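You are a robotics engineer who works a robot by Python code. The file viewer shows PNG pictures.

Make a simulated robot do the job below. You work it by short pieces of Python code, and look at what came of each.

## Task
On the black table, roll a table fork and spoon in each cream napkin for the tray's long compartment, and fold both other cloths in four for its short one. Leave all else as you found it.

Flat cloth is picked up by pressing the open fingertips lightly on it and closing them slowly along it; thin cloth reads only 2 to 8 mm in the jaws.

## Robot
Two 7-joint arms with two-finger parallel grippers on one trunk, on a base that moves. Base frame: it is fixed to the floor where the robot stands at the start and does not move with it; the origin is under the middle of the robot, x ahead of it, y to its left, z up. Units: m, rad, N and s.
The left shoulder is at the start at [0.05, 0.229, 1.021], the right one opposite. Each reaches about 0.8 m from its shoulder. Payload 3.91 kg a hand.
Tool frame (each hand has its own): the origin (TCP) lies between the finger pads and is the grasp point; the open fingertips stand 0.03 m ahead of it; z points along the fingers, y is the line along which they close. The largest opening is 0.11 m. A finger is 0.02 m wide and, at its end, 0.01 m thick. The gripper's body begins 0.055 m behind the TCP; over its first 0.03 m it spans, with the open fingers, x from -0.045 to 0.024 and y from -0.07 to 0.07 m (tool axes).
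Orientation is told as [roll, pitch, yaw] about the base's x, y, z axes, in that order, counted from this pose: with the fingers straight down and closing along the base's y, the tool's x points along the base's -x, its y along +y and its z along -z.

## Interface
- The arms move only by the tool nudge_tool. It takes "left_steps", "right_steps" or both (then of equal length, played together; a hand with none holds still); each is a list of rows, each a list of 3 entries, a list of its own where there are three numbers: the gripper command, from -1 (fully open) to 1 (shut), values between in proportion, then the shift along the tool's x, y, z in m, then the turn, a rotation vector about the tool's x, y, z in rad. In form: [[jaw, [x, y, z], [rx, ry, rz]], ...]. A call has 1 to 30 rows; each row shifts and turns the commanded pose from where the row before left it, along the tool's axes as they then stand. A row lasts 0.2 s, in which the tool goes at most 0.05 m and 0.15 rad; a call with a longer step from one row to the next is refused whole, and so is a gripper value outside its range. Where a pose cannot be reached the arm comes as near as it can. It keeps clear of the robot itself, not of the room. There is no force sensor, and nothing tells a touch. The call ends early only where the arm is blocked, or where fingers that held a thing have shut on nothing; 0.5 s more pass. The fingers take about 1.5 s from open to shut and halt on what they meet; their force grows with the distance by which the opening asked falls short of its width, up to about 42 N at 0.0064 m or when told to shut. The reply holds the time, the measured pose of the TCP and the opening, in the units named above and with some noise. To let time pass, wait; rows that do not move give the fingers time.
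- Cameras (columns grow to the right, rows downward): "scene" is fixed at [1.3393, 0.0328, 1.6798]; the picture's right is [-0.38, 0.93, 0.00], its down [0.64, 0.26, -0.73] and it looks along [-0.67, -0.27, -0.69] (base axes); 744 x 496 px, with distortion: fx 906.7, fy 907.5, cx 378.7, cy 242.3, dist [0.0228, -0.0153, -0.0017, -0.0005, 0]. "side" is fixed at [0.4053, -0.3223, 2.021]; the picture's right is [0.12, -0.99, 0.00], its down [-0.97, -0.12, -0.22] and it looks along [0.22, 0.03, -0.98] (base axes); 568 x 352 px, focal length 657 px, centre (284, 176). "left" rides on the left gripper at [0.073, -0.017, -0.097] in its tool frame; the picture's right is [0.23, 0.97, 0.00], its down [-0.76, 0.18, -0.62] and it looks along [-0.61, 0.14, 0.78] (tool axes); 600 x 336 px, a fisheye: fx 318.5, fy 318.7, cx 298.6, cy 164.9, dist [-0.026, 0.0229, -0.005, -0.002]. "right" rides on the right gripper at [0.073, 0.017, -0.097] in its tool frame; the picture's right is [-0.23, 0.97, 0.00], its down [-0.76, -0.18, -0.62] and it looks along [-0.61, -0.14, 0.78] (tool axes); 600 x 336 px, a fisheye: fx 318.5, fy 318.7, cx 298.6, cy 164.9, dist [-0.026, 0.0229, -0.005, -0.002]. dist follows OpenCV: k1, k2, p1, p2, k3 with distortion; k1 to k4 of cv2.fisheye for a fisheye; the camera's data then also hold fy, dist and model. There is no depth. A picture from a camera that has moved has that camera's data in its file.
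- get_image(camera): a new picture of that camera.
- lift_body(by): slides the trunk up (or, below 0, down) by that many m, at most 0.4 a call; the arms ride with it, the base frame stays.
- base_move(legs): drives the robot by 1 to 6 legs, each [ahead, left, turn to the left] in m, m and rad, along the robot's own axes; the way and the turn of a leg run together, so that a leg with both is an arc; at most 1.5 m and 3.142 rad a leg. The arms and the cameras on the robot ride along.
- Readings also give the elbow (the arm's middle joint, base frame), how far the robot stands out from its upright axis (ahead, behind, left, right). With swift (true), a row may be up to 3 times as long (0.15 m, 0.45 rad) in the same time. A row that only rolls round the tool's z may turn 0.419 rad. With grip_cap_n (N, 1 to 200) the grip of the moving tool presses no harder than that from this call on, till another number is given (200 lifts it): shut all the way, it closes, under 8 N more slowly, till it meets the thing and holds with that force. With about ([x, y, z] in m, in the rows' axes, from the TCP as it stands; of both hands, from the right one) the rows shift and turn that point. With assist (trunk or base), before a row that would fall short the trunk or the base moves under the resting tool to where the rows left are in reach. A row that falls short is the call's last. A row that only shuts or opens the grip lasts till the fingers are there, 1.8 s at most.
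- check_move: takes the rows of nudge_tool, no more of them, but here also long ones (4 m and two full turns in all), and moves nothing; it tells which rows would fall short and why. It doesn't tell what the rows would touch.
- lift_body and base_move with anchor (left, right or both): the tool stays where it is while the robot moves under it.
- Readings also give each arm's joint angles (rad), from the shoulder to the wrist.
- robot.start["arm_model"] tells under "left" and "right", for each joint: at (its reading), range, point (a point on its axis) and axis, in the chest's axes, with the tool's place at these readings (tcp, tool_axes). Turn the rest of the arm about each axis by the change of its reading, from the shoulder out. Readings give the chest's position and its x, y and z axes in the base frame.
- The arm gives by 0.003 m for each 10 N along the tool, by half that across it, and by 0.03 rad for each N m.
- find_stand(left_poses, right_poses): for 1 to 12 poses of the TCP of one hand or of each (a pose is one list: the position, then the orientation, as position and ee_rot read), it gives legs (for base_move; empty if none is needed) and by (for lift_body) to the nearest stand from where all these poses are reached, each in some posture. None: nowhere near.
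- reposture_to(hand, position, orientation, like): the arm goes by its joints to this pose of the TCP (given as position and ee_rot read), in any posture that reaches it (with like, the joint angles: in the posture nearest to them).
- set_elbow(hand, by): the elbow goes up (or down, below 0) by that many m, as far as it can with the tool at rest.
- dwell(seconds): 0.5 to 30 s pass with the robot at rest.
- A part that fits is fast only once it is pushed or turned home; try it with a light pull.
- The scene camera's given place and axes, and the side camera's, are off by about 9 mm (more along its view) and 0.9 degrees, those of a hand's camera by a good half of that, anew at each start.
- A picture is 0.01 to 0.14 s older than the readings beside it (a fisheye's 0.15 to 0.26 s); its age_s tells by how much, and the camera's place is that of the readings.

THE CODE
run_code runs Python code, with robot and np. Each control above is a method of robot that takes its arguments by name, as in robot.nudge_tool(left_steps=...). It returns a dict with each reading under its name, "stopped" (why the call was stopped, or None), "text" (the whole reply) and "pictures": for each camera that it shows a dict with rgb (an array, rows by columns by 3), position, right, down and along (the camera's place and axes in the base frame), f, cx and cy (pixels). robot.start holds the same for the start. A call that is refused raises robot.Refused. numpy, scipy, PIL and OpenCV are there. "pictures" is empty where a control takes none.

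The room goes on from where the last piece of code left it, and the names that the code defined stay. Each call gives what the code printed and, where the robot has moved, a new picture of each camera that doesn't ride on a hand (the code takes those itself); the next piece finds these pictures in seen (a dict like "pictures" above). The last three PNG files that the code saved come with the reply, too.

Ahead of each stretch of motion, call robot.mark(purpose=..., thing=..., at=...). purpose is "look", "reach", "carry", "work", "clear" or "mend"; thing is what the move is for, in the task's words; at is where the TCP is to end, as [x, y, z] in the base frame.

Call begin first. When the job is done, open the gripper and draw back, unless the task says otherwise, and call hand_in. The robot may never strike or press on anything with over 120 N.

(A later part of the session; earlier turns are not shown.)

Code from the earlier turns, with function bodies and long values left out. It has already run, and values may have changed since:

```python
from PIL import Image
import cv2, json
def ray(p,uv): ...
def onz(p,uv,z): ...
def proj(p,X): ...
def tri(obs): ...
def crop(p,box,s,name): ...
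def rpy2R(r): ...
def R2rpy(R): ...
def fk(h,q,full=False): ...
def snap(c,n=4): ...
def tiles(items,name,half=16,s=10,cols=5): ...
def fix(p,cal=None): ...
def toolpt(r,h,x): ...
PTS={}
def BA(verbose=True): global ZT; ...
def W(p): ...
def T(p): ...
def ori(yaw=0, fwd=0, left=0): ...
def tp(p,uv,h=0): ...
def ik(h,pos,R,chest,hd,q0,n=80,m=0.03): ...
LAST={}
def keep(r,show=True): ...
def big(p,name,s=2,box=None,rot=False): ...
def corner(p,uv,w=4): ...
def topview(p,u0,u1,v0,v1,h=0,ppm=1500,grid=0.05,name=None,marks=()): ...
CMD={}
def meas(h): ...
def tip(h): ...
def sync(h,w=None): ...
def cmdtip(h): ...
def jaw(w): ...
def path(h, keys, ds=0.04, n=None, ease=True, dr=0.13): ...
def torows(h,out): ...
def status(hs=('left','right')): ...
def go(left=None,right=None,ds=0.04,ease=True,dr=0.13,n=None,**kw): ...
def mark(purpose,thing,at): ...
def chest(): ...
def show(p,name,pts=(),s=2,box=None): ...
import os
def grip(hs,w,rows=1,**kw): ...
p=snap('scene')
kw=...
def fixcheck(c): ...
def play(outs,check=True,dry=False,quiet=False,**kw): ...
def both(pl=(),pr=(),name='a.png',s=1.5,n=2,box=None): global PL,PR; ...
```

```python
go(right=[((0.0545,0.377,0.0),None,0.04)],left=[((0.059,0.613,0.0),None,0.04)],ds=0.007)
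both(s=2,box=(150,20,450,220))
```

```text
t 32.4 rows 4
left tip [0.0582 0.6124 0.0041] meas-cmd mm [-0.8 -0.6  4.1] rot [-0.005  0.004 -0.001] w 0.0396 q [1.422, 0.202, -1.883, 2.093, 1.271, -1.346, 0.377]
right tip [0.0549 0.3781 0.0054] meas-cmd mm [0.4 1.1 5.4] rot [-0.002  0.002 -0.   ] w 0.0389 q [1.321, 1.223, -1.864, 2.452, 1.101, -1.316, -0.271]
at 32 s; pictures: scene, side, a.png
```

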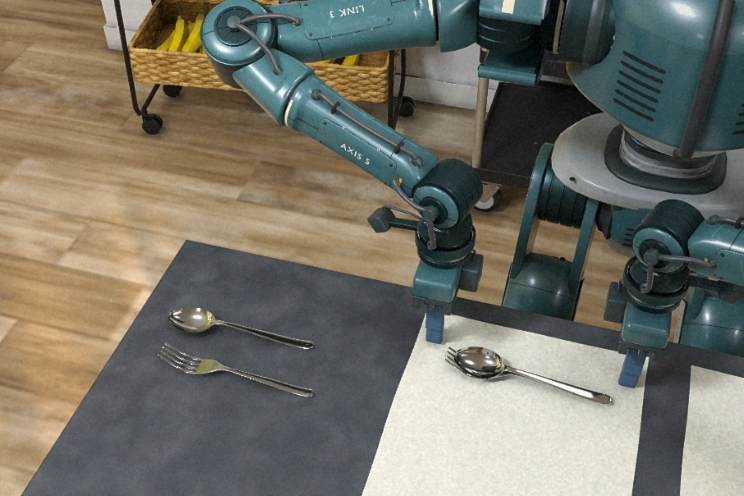

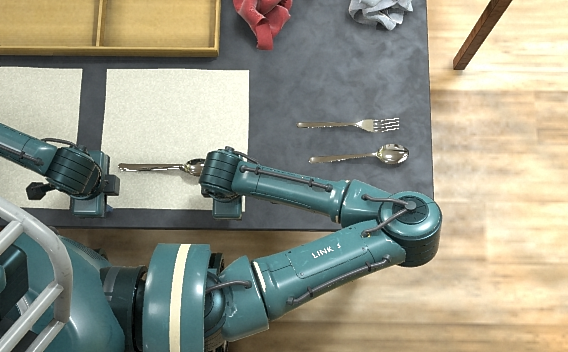

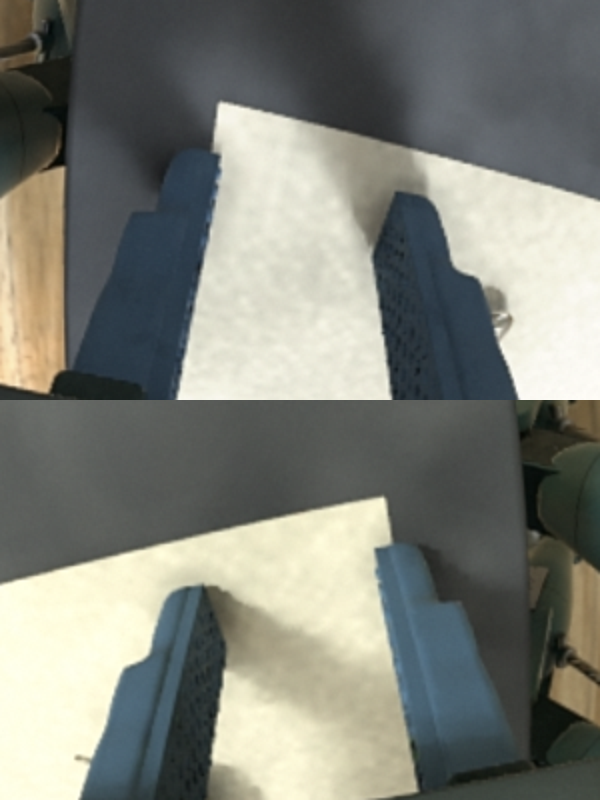

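```python
HC={'left':0.003,'right':0.0042}   # commanded tip height for a light press on one layer
def pinchrows(h,w0,w1,shift,n,hh=None):
    t0=cmdtip(h);R=CMD[h][1];out=[]
    for i in range(1,n+1):
        a=i/n;t=t0+np.array(shift)*a
        if hh is not None:t[2]=hh
        out.append((W(t)-0.03*R[:,2],R,w0+(w1-w0)*a))
    return out
mark('work','near edge of the cream napkin',(0.074,0.377,0.004))
play({h:pinchrows(h,0.04,0.016,(0.012,0,0),4,HC[h]) for h in HC},grip_cap_n=20)
both(s=2,box=(150,20,450,220))
```

```text
t 33.7 rows 4
left tip [0.0703 0.6129 0.0043] meas-cmd mm [-0.7 -0.1  1.3] rot [-0.002  0.004 -0.003] w 0.0201 q [1.429, 0.213, -1.878, 2.065, 1.286, -1.342, 0.335]
right tip [0.0665 0.3777 0.0055] meas-cmd mm [0.  0.7 1.3] rot [ 0.004  0.005 -0.005] w 0.0165 q [1.33, 1.211, -1.848, 2.417, 1.134, -1.311, -0.295]
at 34 s; pictures: scene, side, a.png
```

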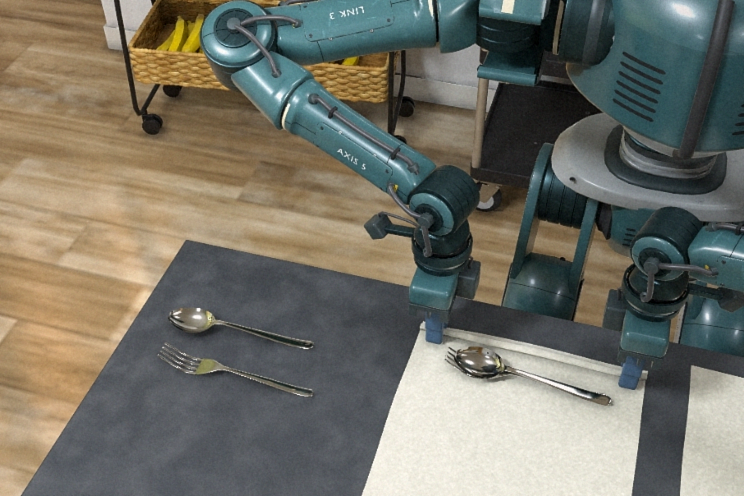

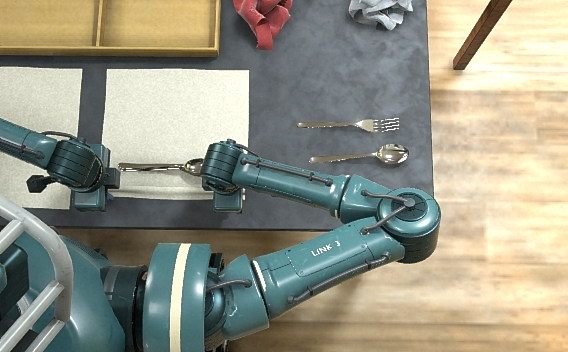

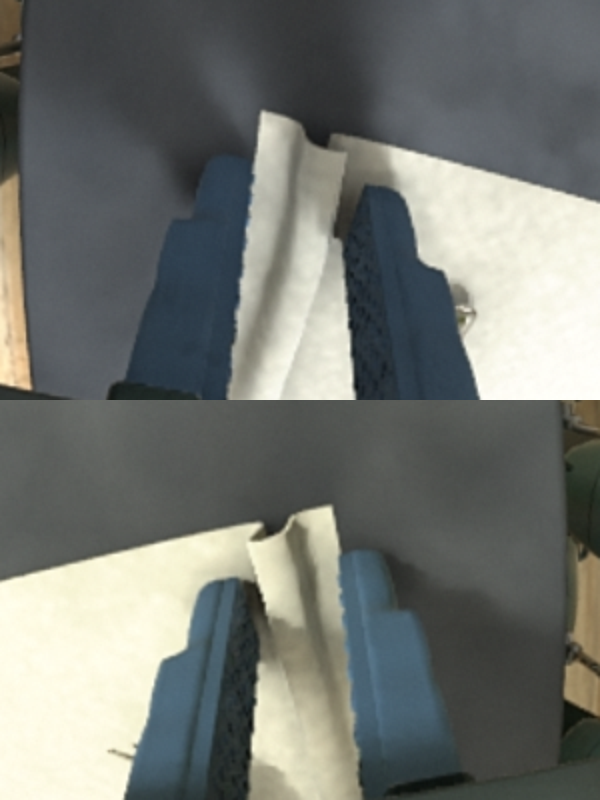

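```python
play({h:pinchrows(h,0.016,0.0,(0.005,0,0),2,HC[h])+[pinchrows(h,0,0,(0.005,0,0),1,HC[h])[0]] for h in HC},grip_cap_n=20)
both(s=3,box=(180,20,420,180))
```

```text
t 34.6 rows 3
left tip [0.0759 0.6131 0.0043] meas-cmd mm [-0.1  0.1  1.3] rot [-0.004  0.006 -0.004] w 0.0066 q [1.431, 0.218, -1.874, 2.049, 1.293, -1.339, 0.312]
right tip [0.0712 0.3783 0.0054] meas-cmd mm [-0.3  1.3  1.2] rot [ 0.002 -0.    -0.   ] w 0.0066 q [1.332, 1.201, -1.843, 2.405, 1.134, -1.312, -0.3]
at 35 s; pictures: scene, side, a.png
```

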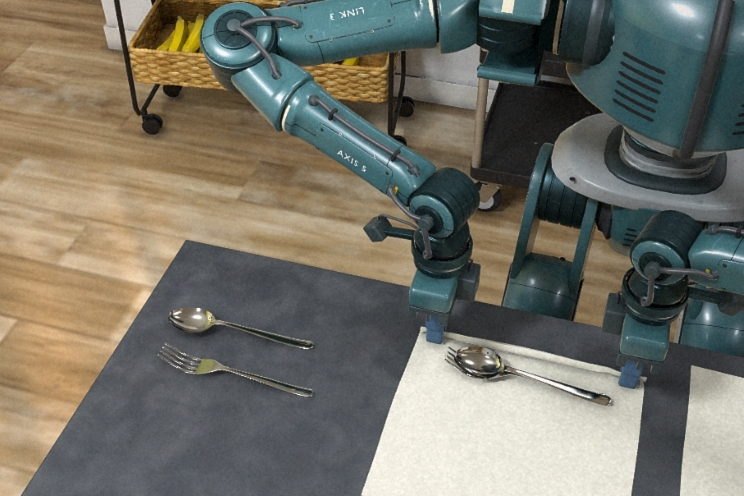

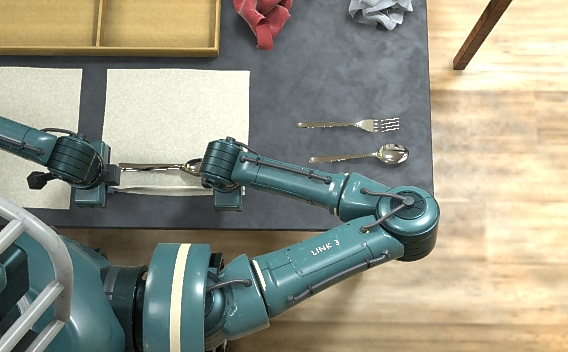

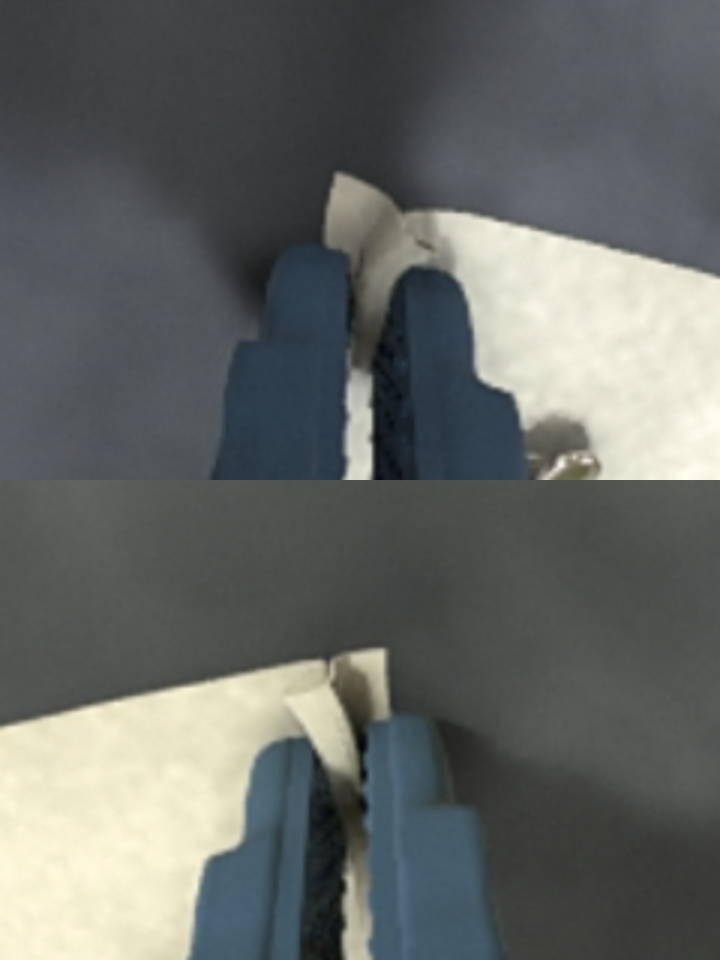

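```python
mark('work','cream napkin',(0.118,0.377,0.033))
go(right=[((0.074,0.377,0.018),ori(90,-6)),((0.09,0.377,0.032),ori(90,-18)),((0.116,0.377,0.034),ori(90,-32))],
   left=[((0.078,0.613,0.018),ori(-90,-6)),((0.094,0.613,0.032),ori(-90,-18)),((0.120,0.613,0.034),ori(-90,-32))],ds=0.014,dr=0.1)
both(s=1.7)
p=snap('scene');show(p,'c.png',[],4,(400,260,690,450))
```

```text
t 36.8 rows 7
left tip [0.1192 0.6124 0.0345] meas-cmd mm [-0.8 -0.6  0.5] rot [-0.     0.001  0.001] w 0.002 q [1.347, 0.213, -1.684, 1.504, 1.904, -1.553, -0.297]
right tip [0.1156 0.3781 0.0341] meas-cmd mm [-0.4  1.1  0.1] rot [ 0.007 -0.004 -0.002] w 0.0063 q [1.414, 0.911, -1.772, 1.817, 1.836, -1.623, -0.686]
at 37 s; pictures: scene, side, a.png, c.png
```

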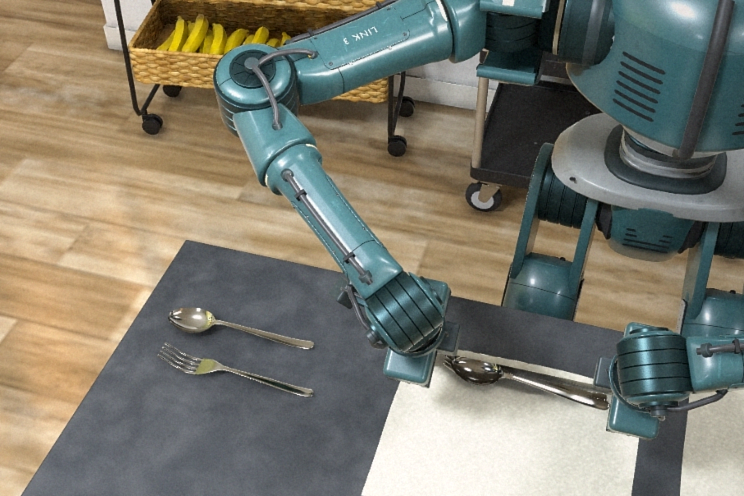

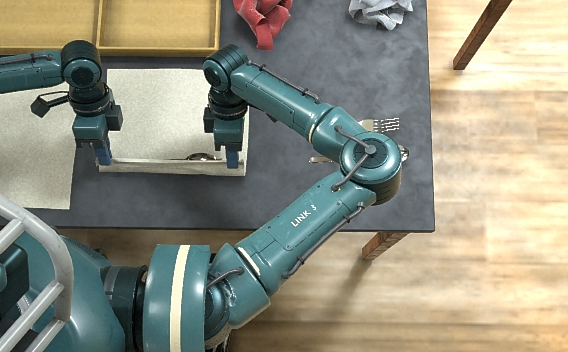

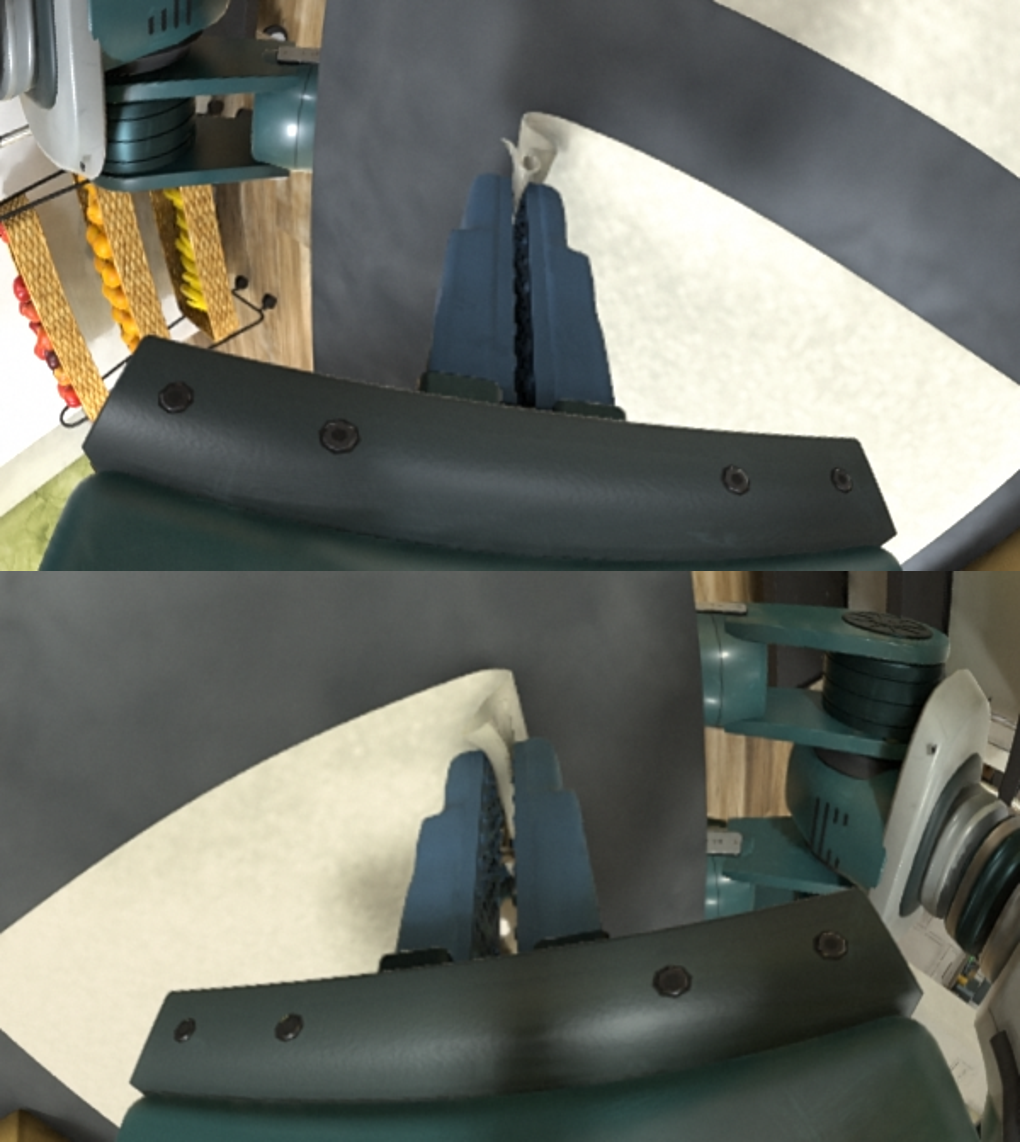

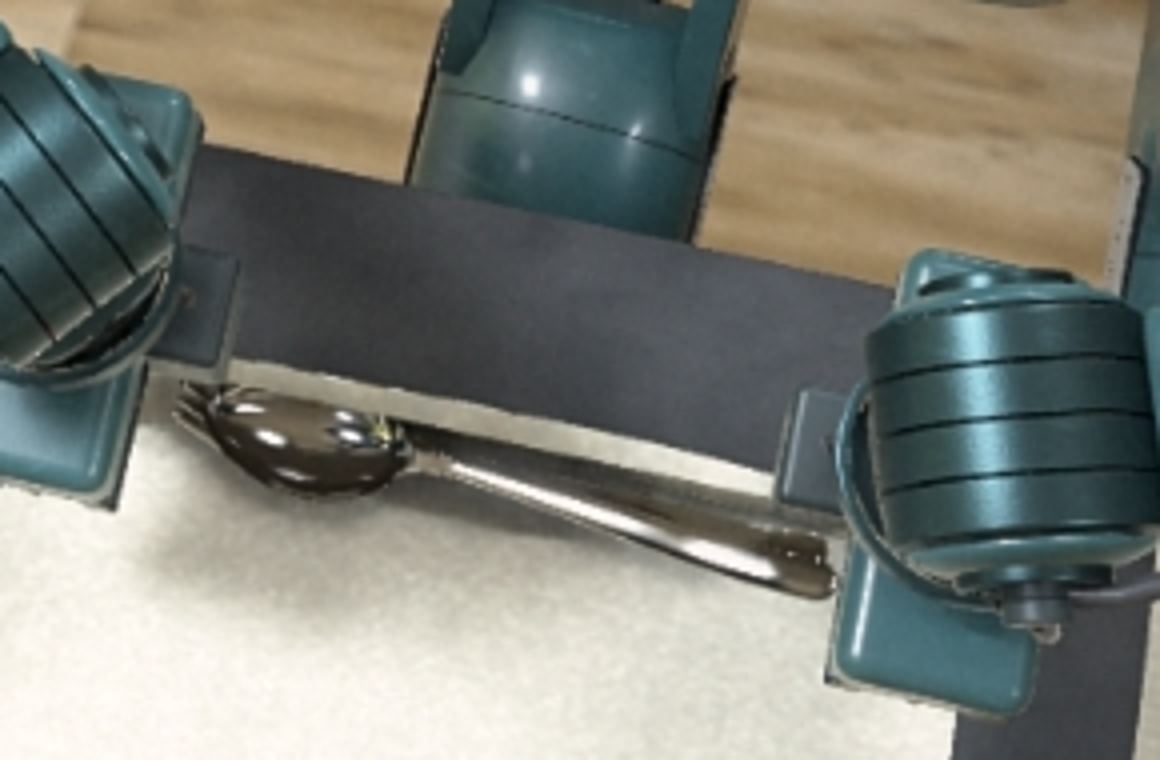

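```python
Dn=snap('side',6);show(Dn,'a.png',[],7,(85,120,265,200))
show(PL,'b.png',[],6,(250,40,400,140));show(PR,'c.png',[],6,(220,40,370,180))
```

```text
at 37 s; pictures: a.png, b.png, c.png
```

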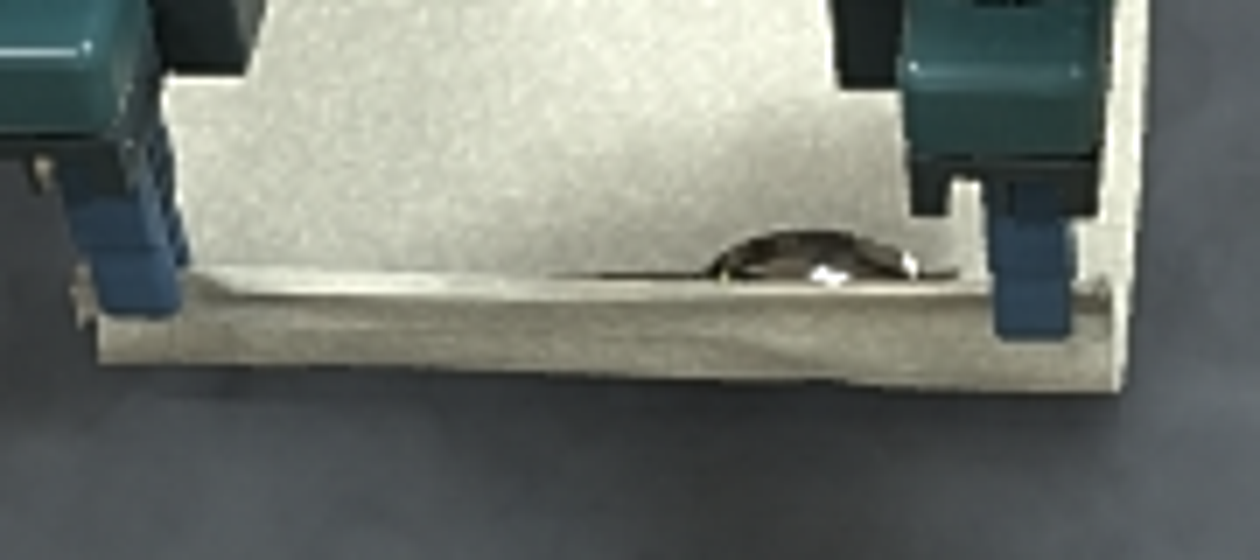

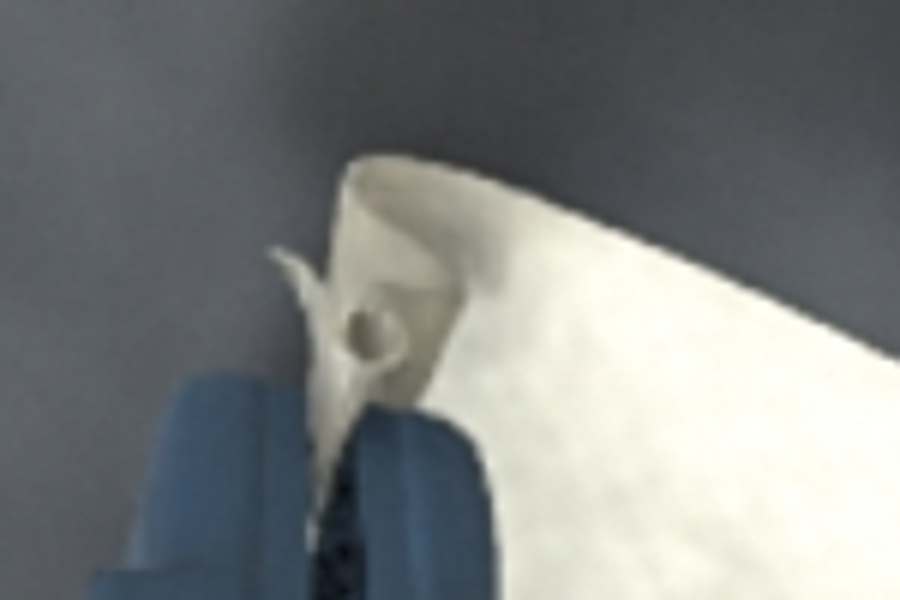

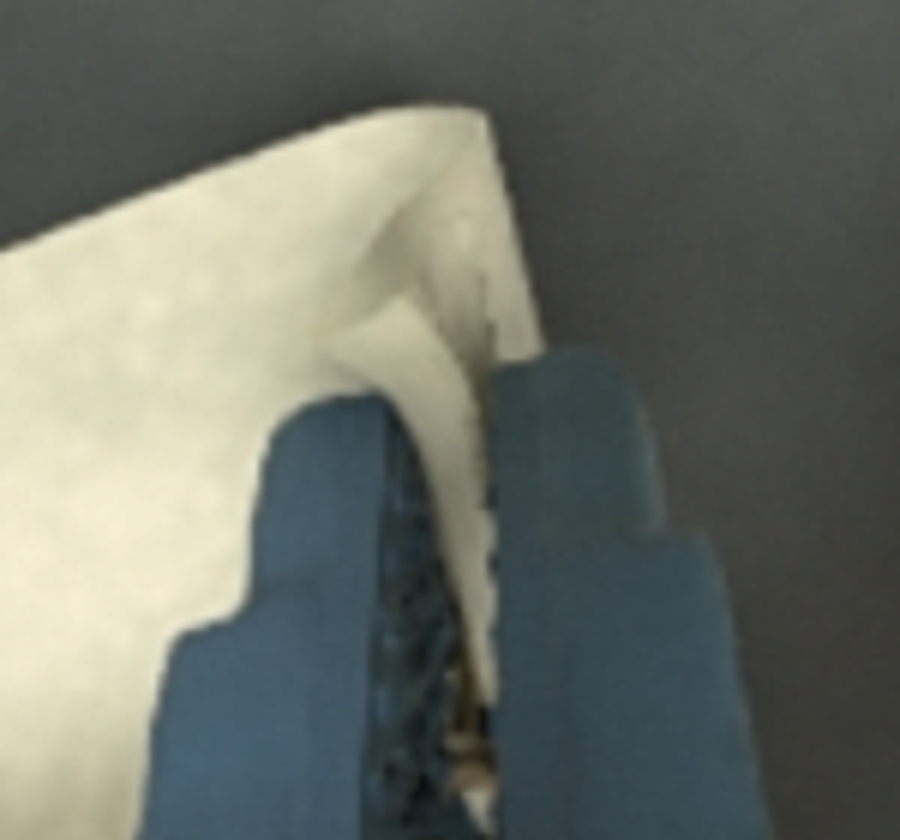

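```python
go(right=[((0.135,0.377,0.032),ori(90,-38)),((0.150,0.377,0.024),ori(90,-42))],
   left=[((0.137,0.613,0.030),ori(-90,-38)),((0.150,0.613,0.018),ori(-90,-42))],ds=0.012,dr=0.1)
Dn=snap('side',6);show(Dn,'b.png',[],6,(85,100,265,200))
both(s=1.7)
p=snap('scene');show(p,'c.png',[],4,(400,280,690,470))
```

```text
t 38.6 rows 5
left tip [0.1498 0.6125 0.0184] meas-cmd mm [-0.2 -0.5  0.4] rot [ 0.    -0.002  0.003] w 0.002 q [1.279, 0.108, -1.669, 1.148, 1.993, -1.703, -0.517]
right tip [0.1497 0.3782 0.0243] meas-cmd mm [-0.3  1.2  0.3] rot [ 0.004  0.002 -0.007] w 0.0046 q [1.363, 0.737, -1.768, 1.47, 1.944, -1.768, -0.84]
at 39 s; pictures: scene, side, b.png, a.png, c.png
```

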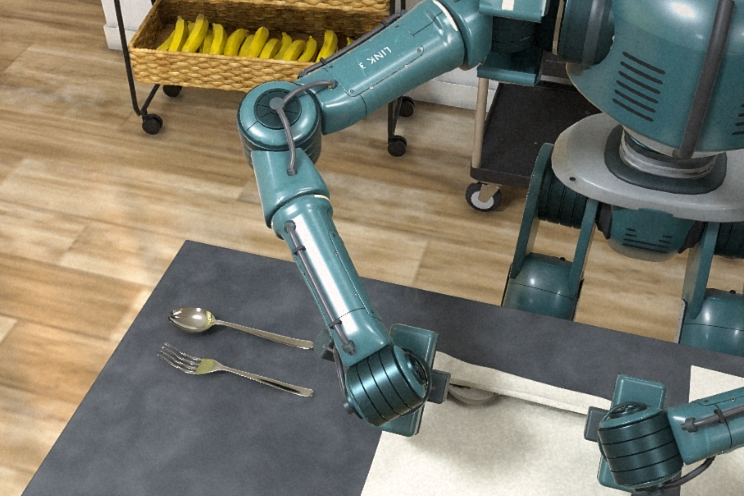

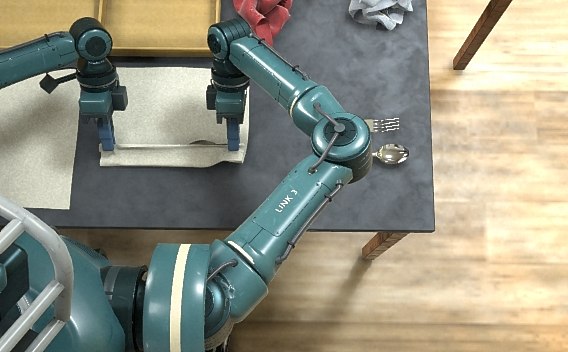

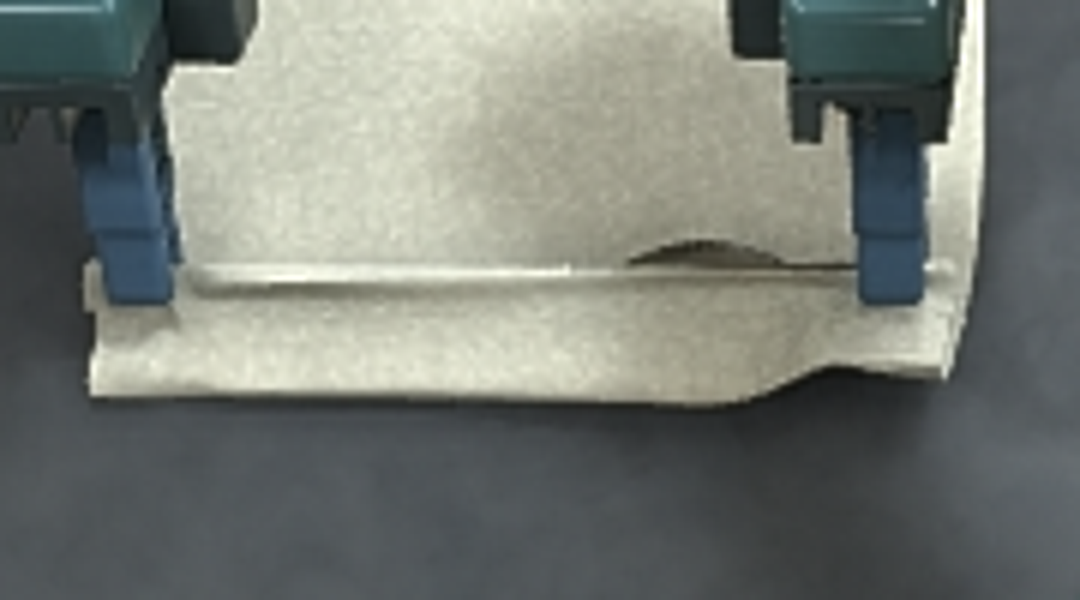

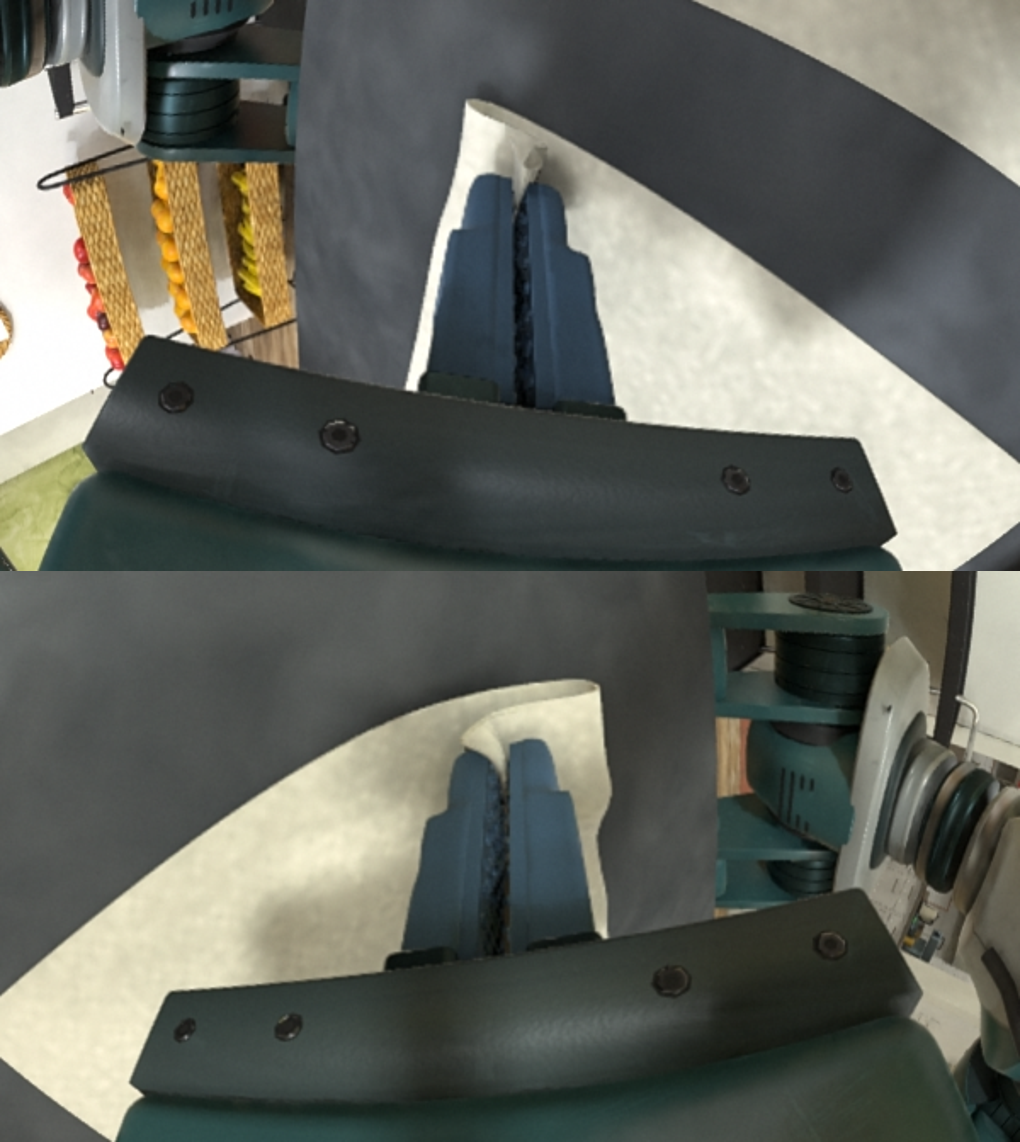

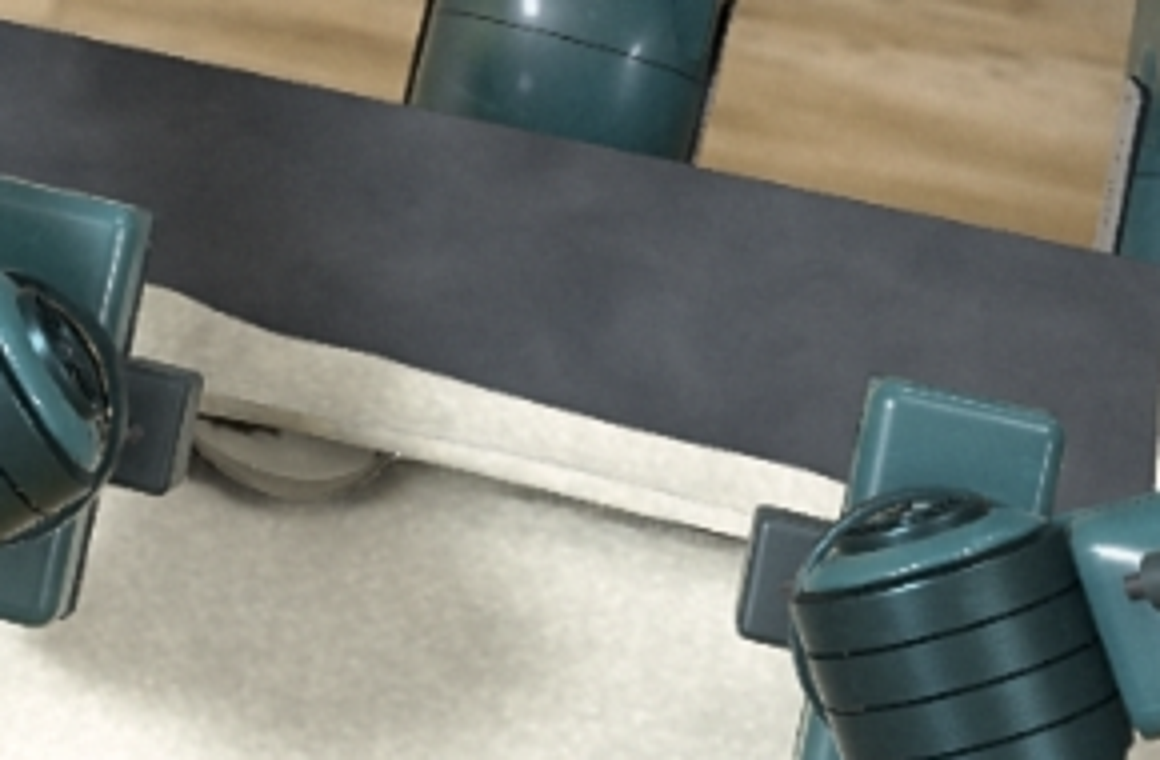

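```python
go(right=[((0.158,0.377,0.018),None)],left=[((0.155,0.613,0.015),None)],ds=0.012,quiet=True)
grip(['left','right'],0.022,quiet=True)
mark('reach','far edge of the cream napkin',(0.297,0.377,0.004))
go(right=[((0.178,0.377,0.042),ori(90,-36),0.026),((0.26,0.377,0.05),ori(90,-10)),((0.297,0.377,0.02),ori(90))],
   left=[((0.176,0.613,0.04),ori(-90,-36),0.026),((0.26,0.611,0.05),ori(-90,-10)),((0.297,0.610,0.02),ori(-90))],ds=0.03)
both([T(PTS['Afl'])],[T(PTS['Afr'])],s=1.7)
Dn=snap('side',4);show(Dn,'b.png',[],5,(65,50,285,200))
p=snap('scene');show(p,'c.png',[],4,(380,300,690,490))
```

```text
t 42.4 rows 8
left tip [0.2973 0.6099 0.0202] meas-cmd mm [ 0.3 -0.1  0.2] rot [ 0.     0.001 -0.003] w 0.0264 q [1.473, 0.119, -1.777, 1.23, 1.552, -1.335, -0.445]
right tip [0.2972 0.3772 0.0201] meas-cmd mm [0.2 0.2 0.1] rot [ 0.    -0.    -0.002] w 0.0257 q [1.452, 0.778, -1.733, 1.546, 1.491, -1.325, -0.787]
at 42 s; pictures: scene, side, a.png, b.png, c.png
```

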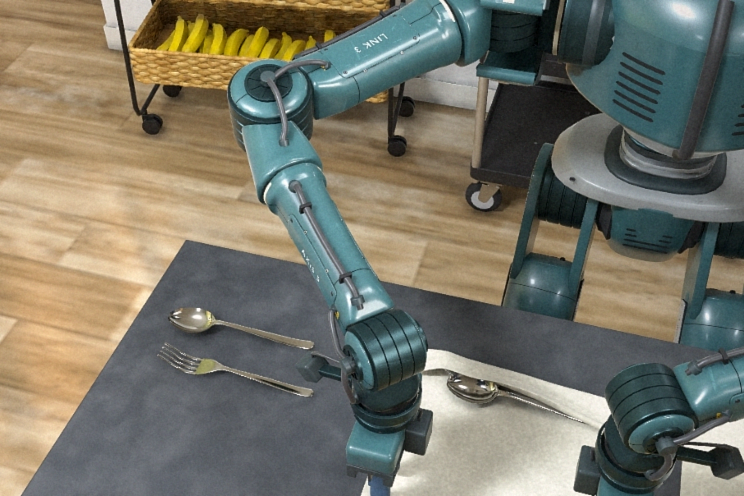

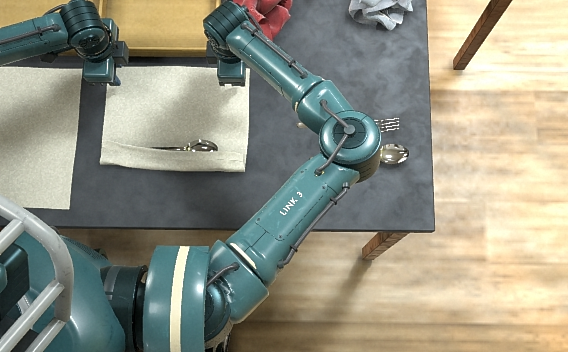

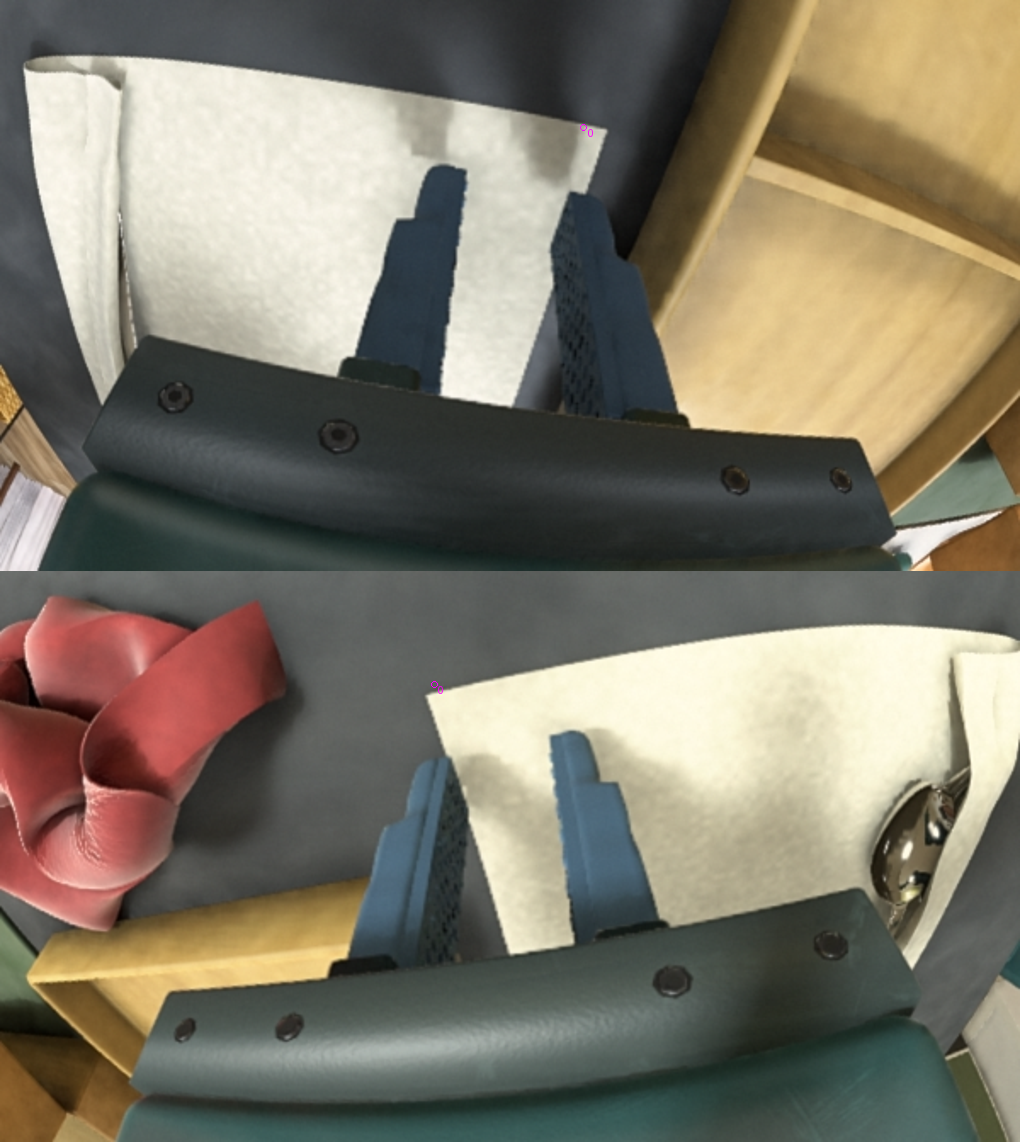

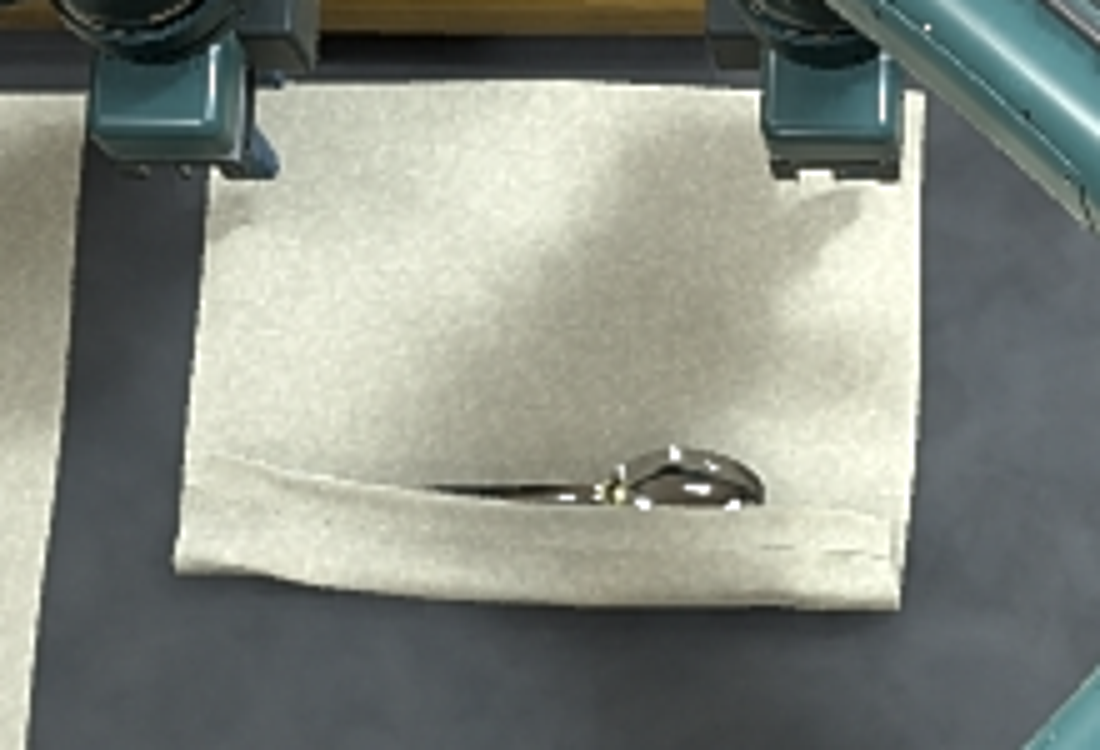

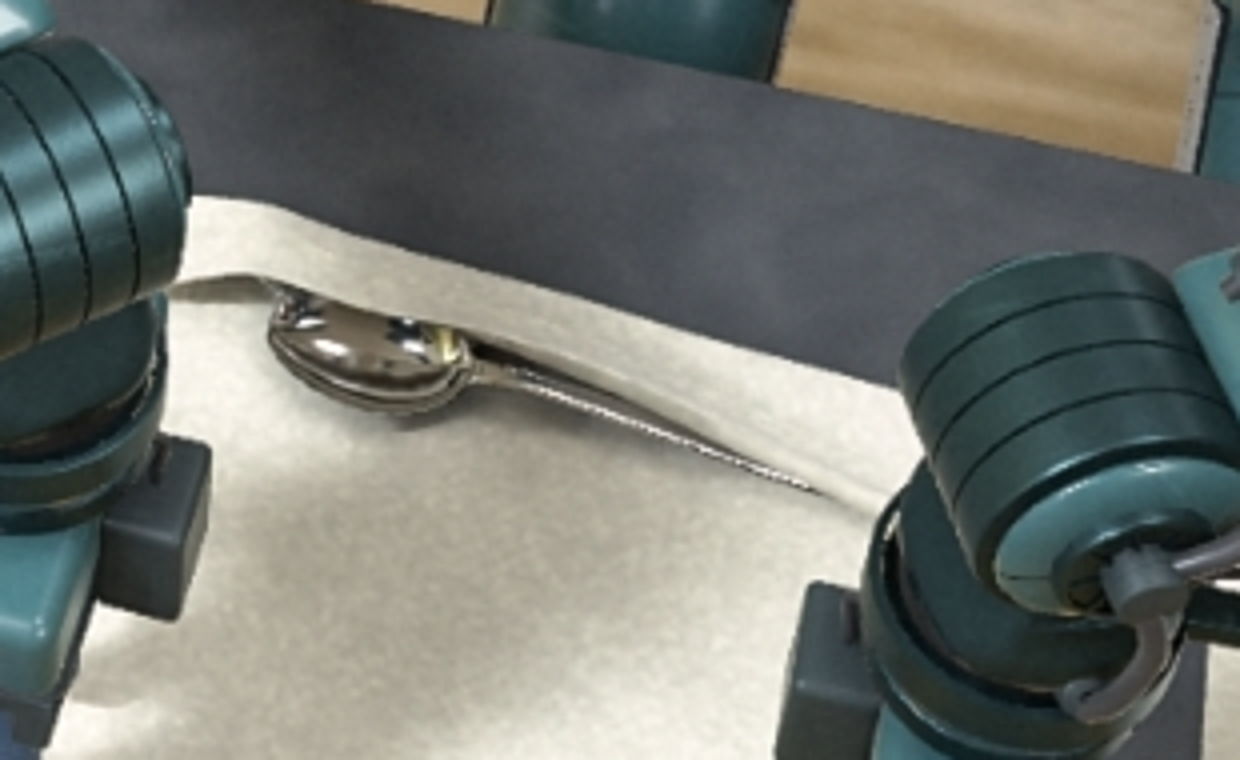

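```python
PL=snap('left',8);PR=snap('right',8)
def enh(p,box,s,name,lo=120,hi=255):
    a=np.clip((p['rgb'].astype(float)-lo)/(hi-lo),0,1)*255
    im=Image.fromarray(a.astype(np.uint8)).crop(box);im.resize((im.width*s,im.height*s),Image.BICUBIC).save(name)
enh(PL,(0,20,110,150),8,'a.png');enh(PR,(500,20,600,170),7,'b.png',80)
topview(Dn,0.08,0.2,0.33,0.66,h=0.012,ppm=4000,name='c.png',grid=0.02)
```

```text
at 42 s; pictures: a.png, b.png, c.png
```

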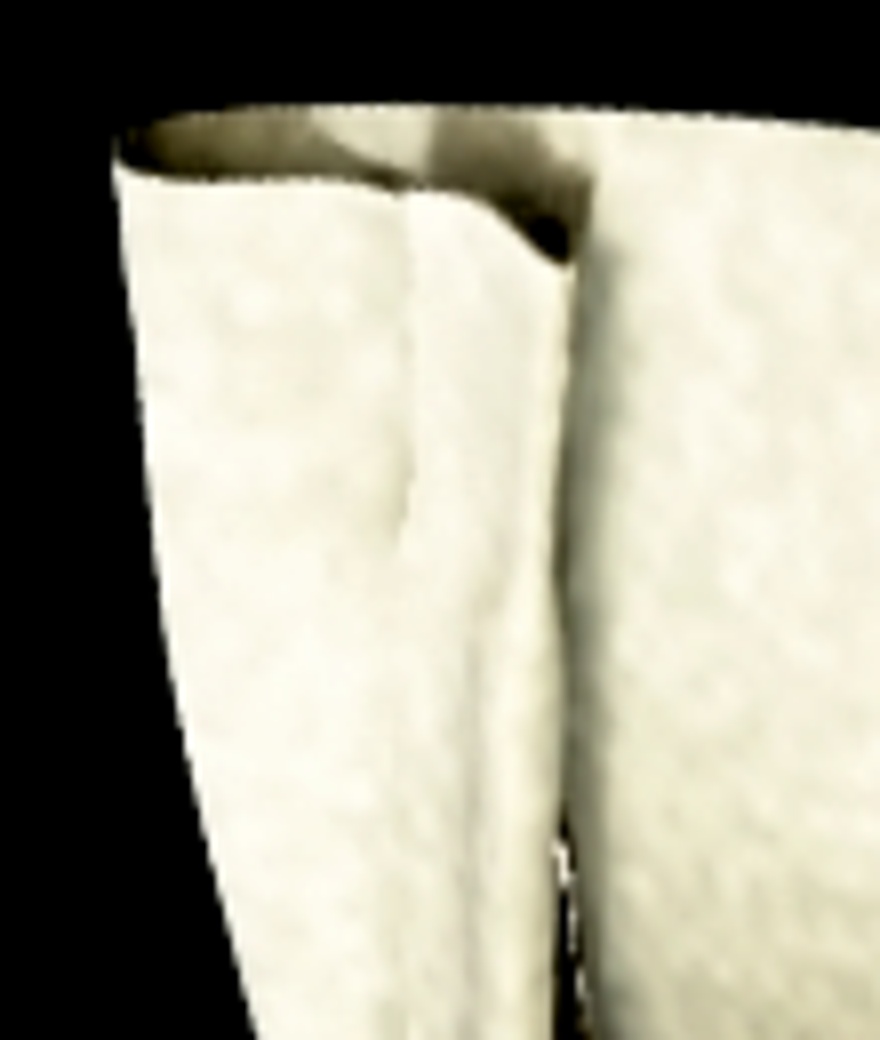

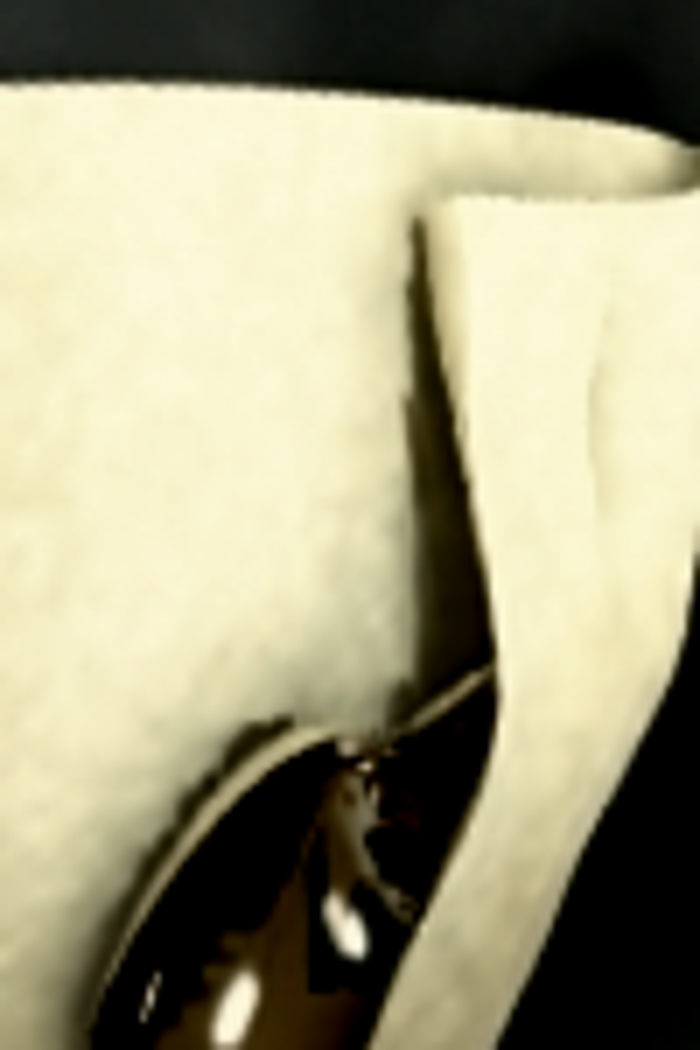

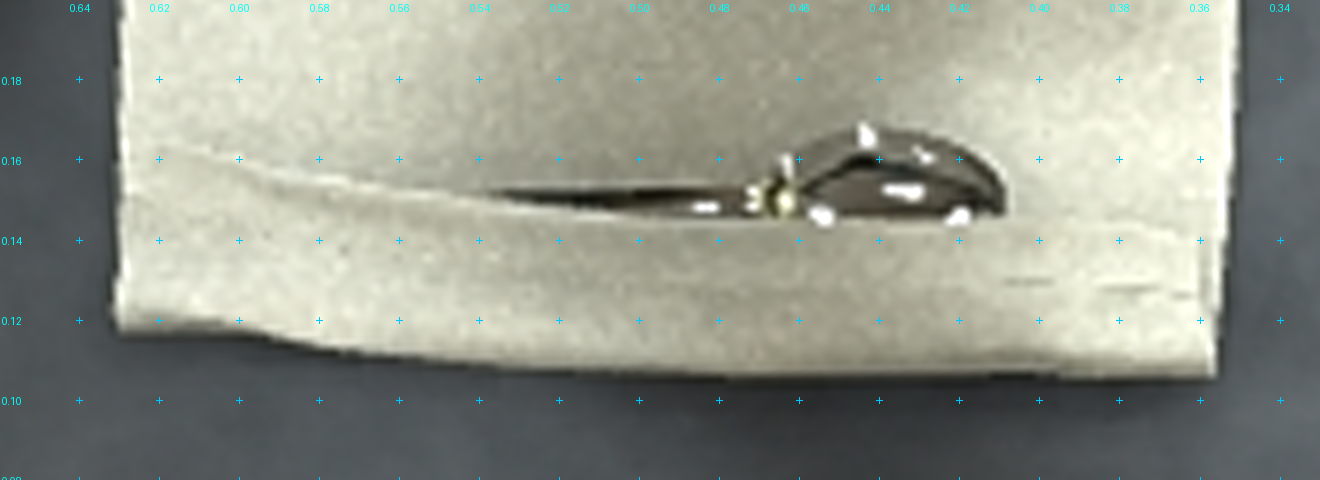

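```python
def lum(p,pts):
    m=proj(fix(p),W(np.array(pts))).astype(np.float32)
    return cv2.remap(p['rgb'],m[None,:,0],m[None,:,1],cv2.INTER_LINEAR)[0].astype(float)
def edge_u(p,v,u0,u1,h=0.004):
    us=np.linspace(u0,u1,int(abs(u1-u0)/0.0003));c=lum(p,[(u,v,h) for u in us])[:,0]
    g=np.convolve(np.diff(c),np.ones(5),'same');i=np.argmin(g);return round(float(us[i]),4),round(float(g[i]))
print([edge_u(PL,v,0.30,0.33) for v in (0.628,0.622,0.58)],[edge_u(PR,v,0.30,0.33) for v in (0.358,0.364,0.41)])
print(tp(PL,corner(PL,(356,76)),0.004),tp(PR,corner(PR,(251,73)),0.004))
```

```text
[(0.3209, -147), (0.3206, -142), (0.3197, -170)] [(0.3161, -147), (0.3161, -147), (0.3161, -131)]
[[0.3209 0.6343 0.004 ]] [[0.3162 0.3546 0.004 ]]
at 42 s; pictures: none, as the robot has not moved
```

```python
go(right=[((0.299,0.377,HC['right']),None,0.026)],left=[((0.3035,0.611,HC['left']),None,0.026)],ds=0.008)
mark('work','far edge of the cream napkin',(0.289,0.377,0.004))
play({h:pinchrows(h,0.026,0.0,(-0.011,0,0),4)+pinchrows(h,0,0,(-0.011,0,0),1) for h in HC},grip_cap_n=20)
both(s=3,box=(180,20,420,180))
```

```text
t 43.7 rows 4
left tip [0.3042 0.611  0.0036] meas-cmd mm [0.7 0.  0.6] rot [ 0.     0.001 -0.004] w 0.0264 q [1.44, 0.101, -1.782, 1.171, 1.538, -1.314, -0.482]
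right tip [0.2989 0.3768 0.0046] meas-cmd mm [-0.1 -0.2  0.4] rot [ 0.    -0.    -0.002] w 0.0257 q [1.422, 0.763, -1.737, 1.517, 1.477, -1.299, -0.796]
t 45.1 rows 5
left tip [0.2929 0.6107 0.0035] meas-cmd mm [ 0.4 -0.3  0.5] rot [-0.002 -0.003 -0.002] w 0.0017 q [1.442, 0.124, -1.785, 1.241, 1.52, -1.309, -0.431]
right tip [0.2876 0.3771 0.0047] meas-cmd mm [-0.4  0.1  0.5] rot [-0.    -0.002 -0.002] w 0.0017 q [1.447, 0.787, -1.777, 1.574, 1.477, -1.278, -0.763]
at 45 s; pictures: scene, side, a.png
```

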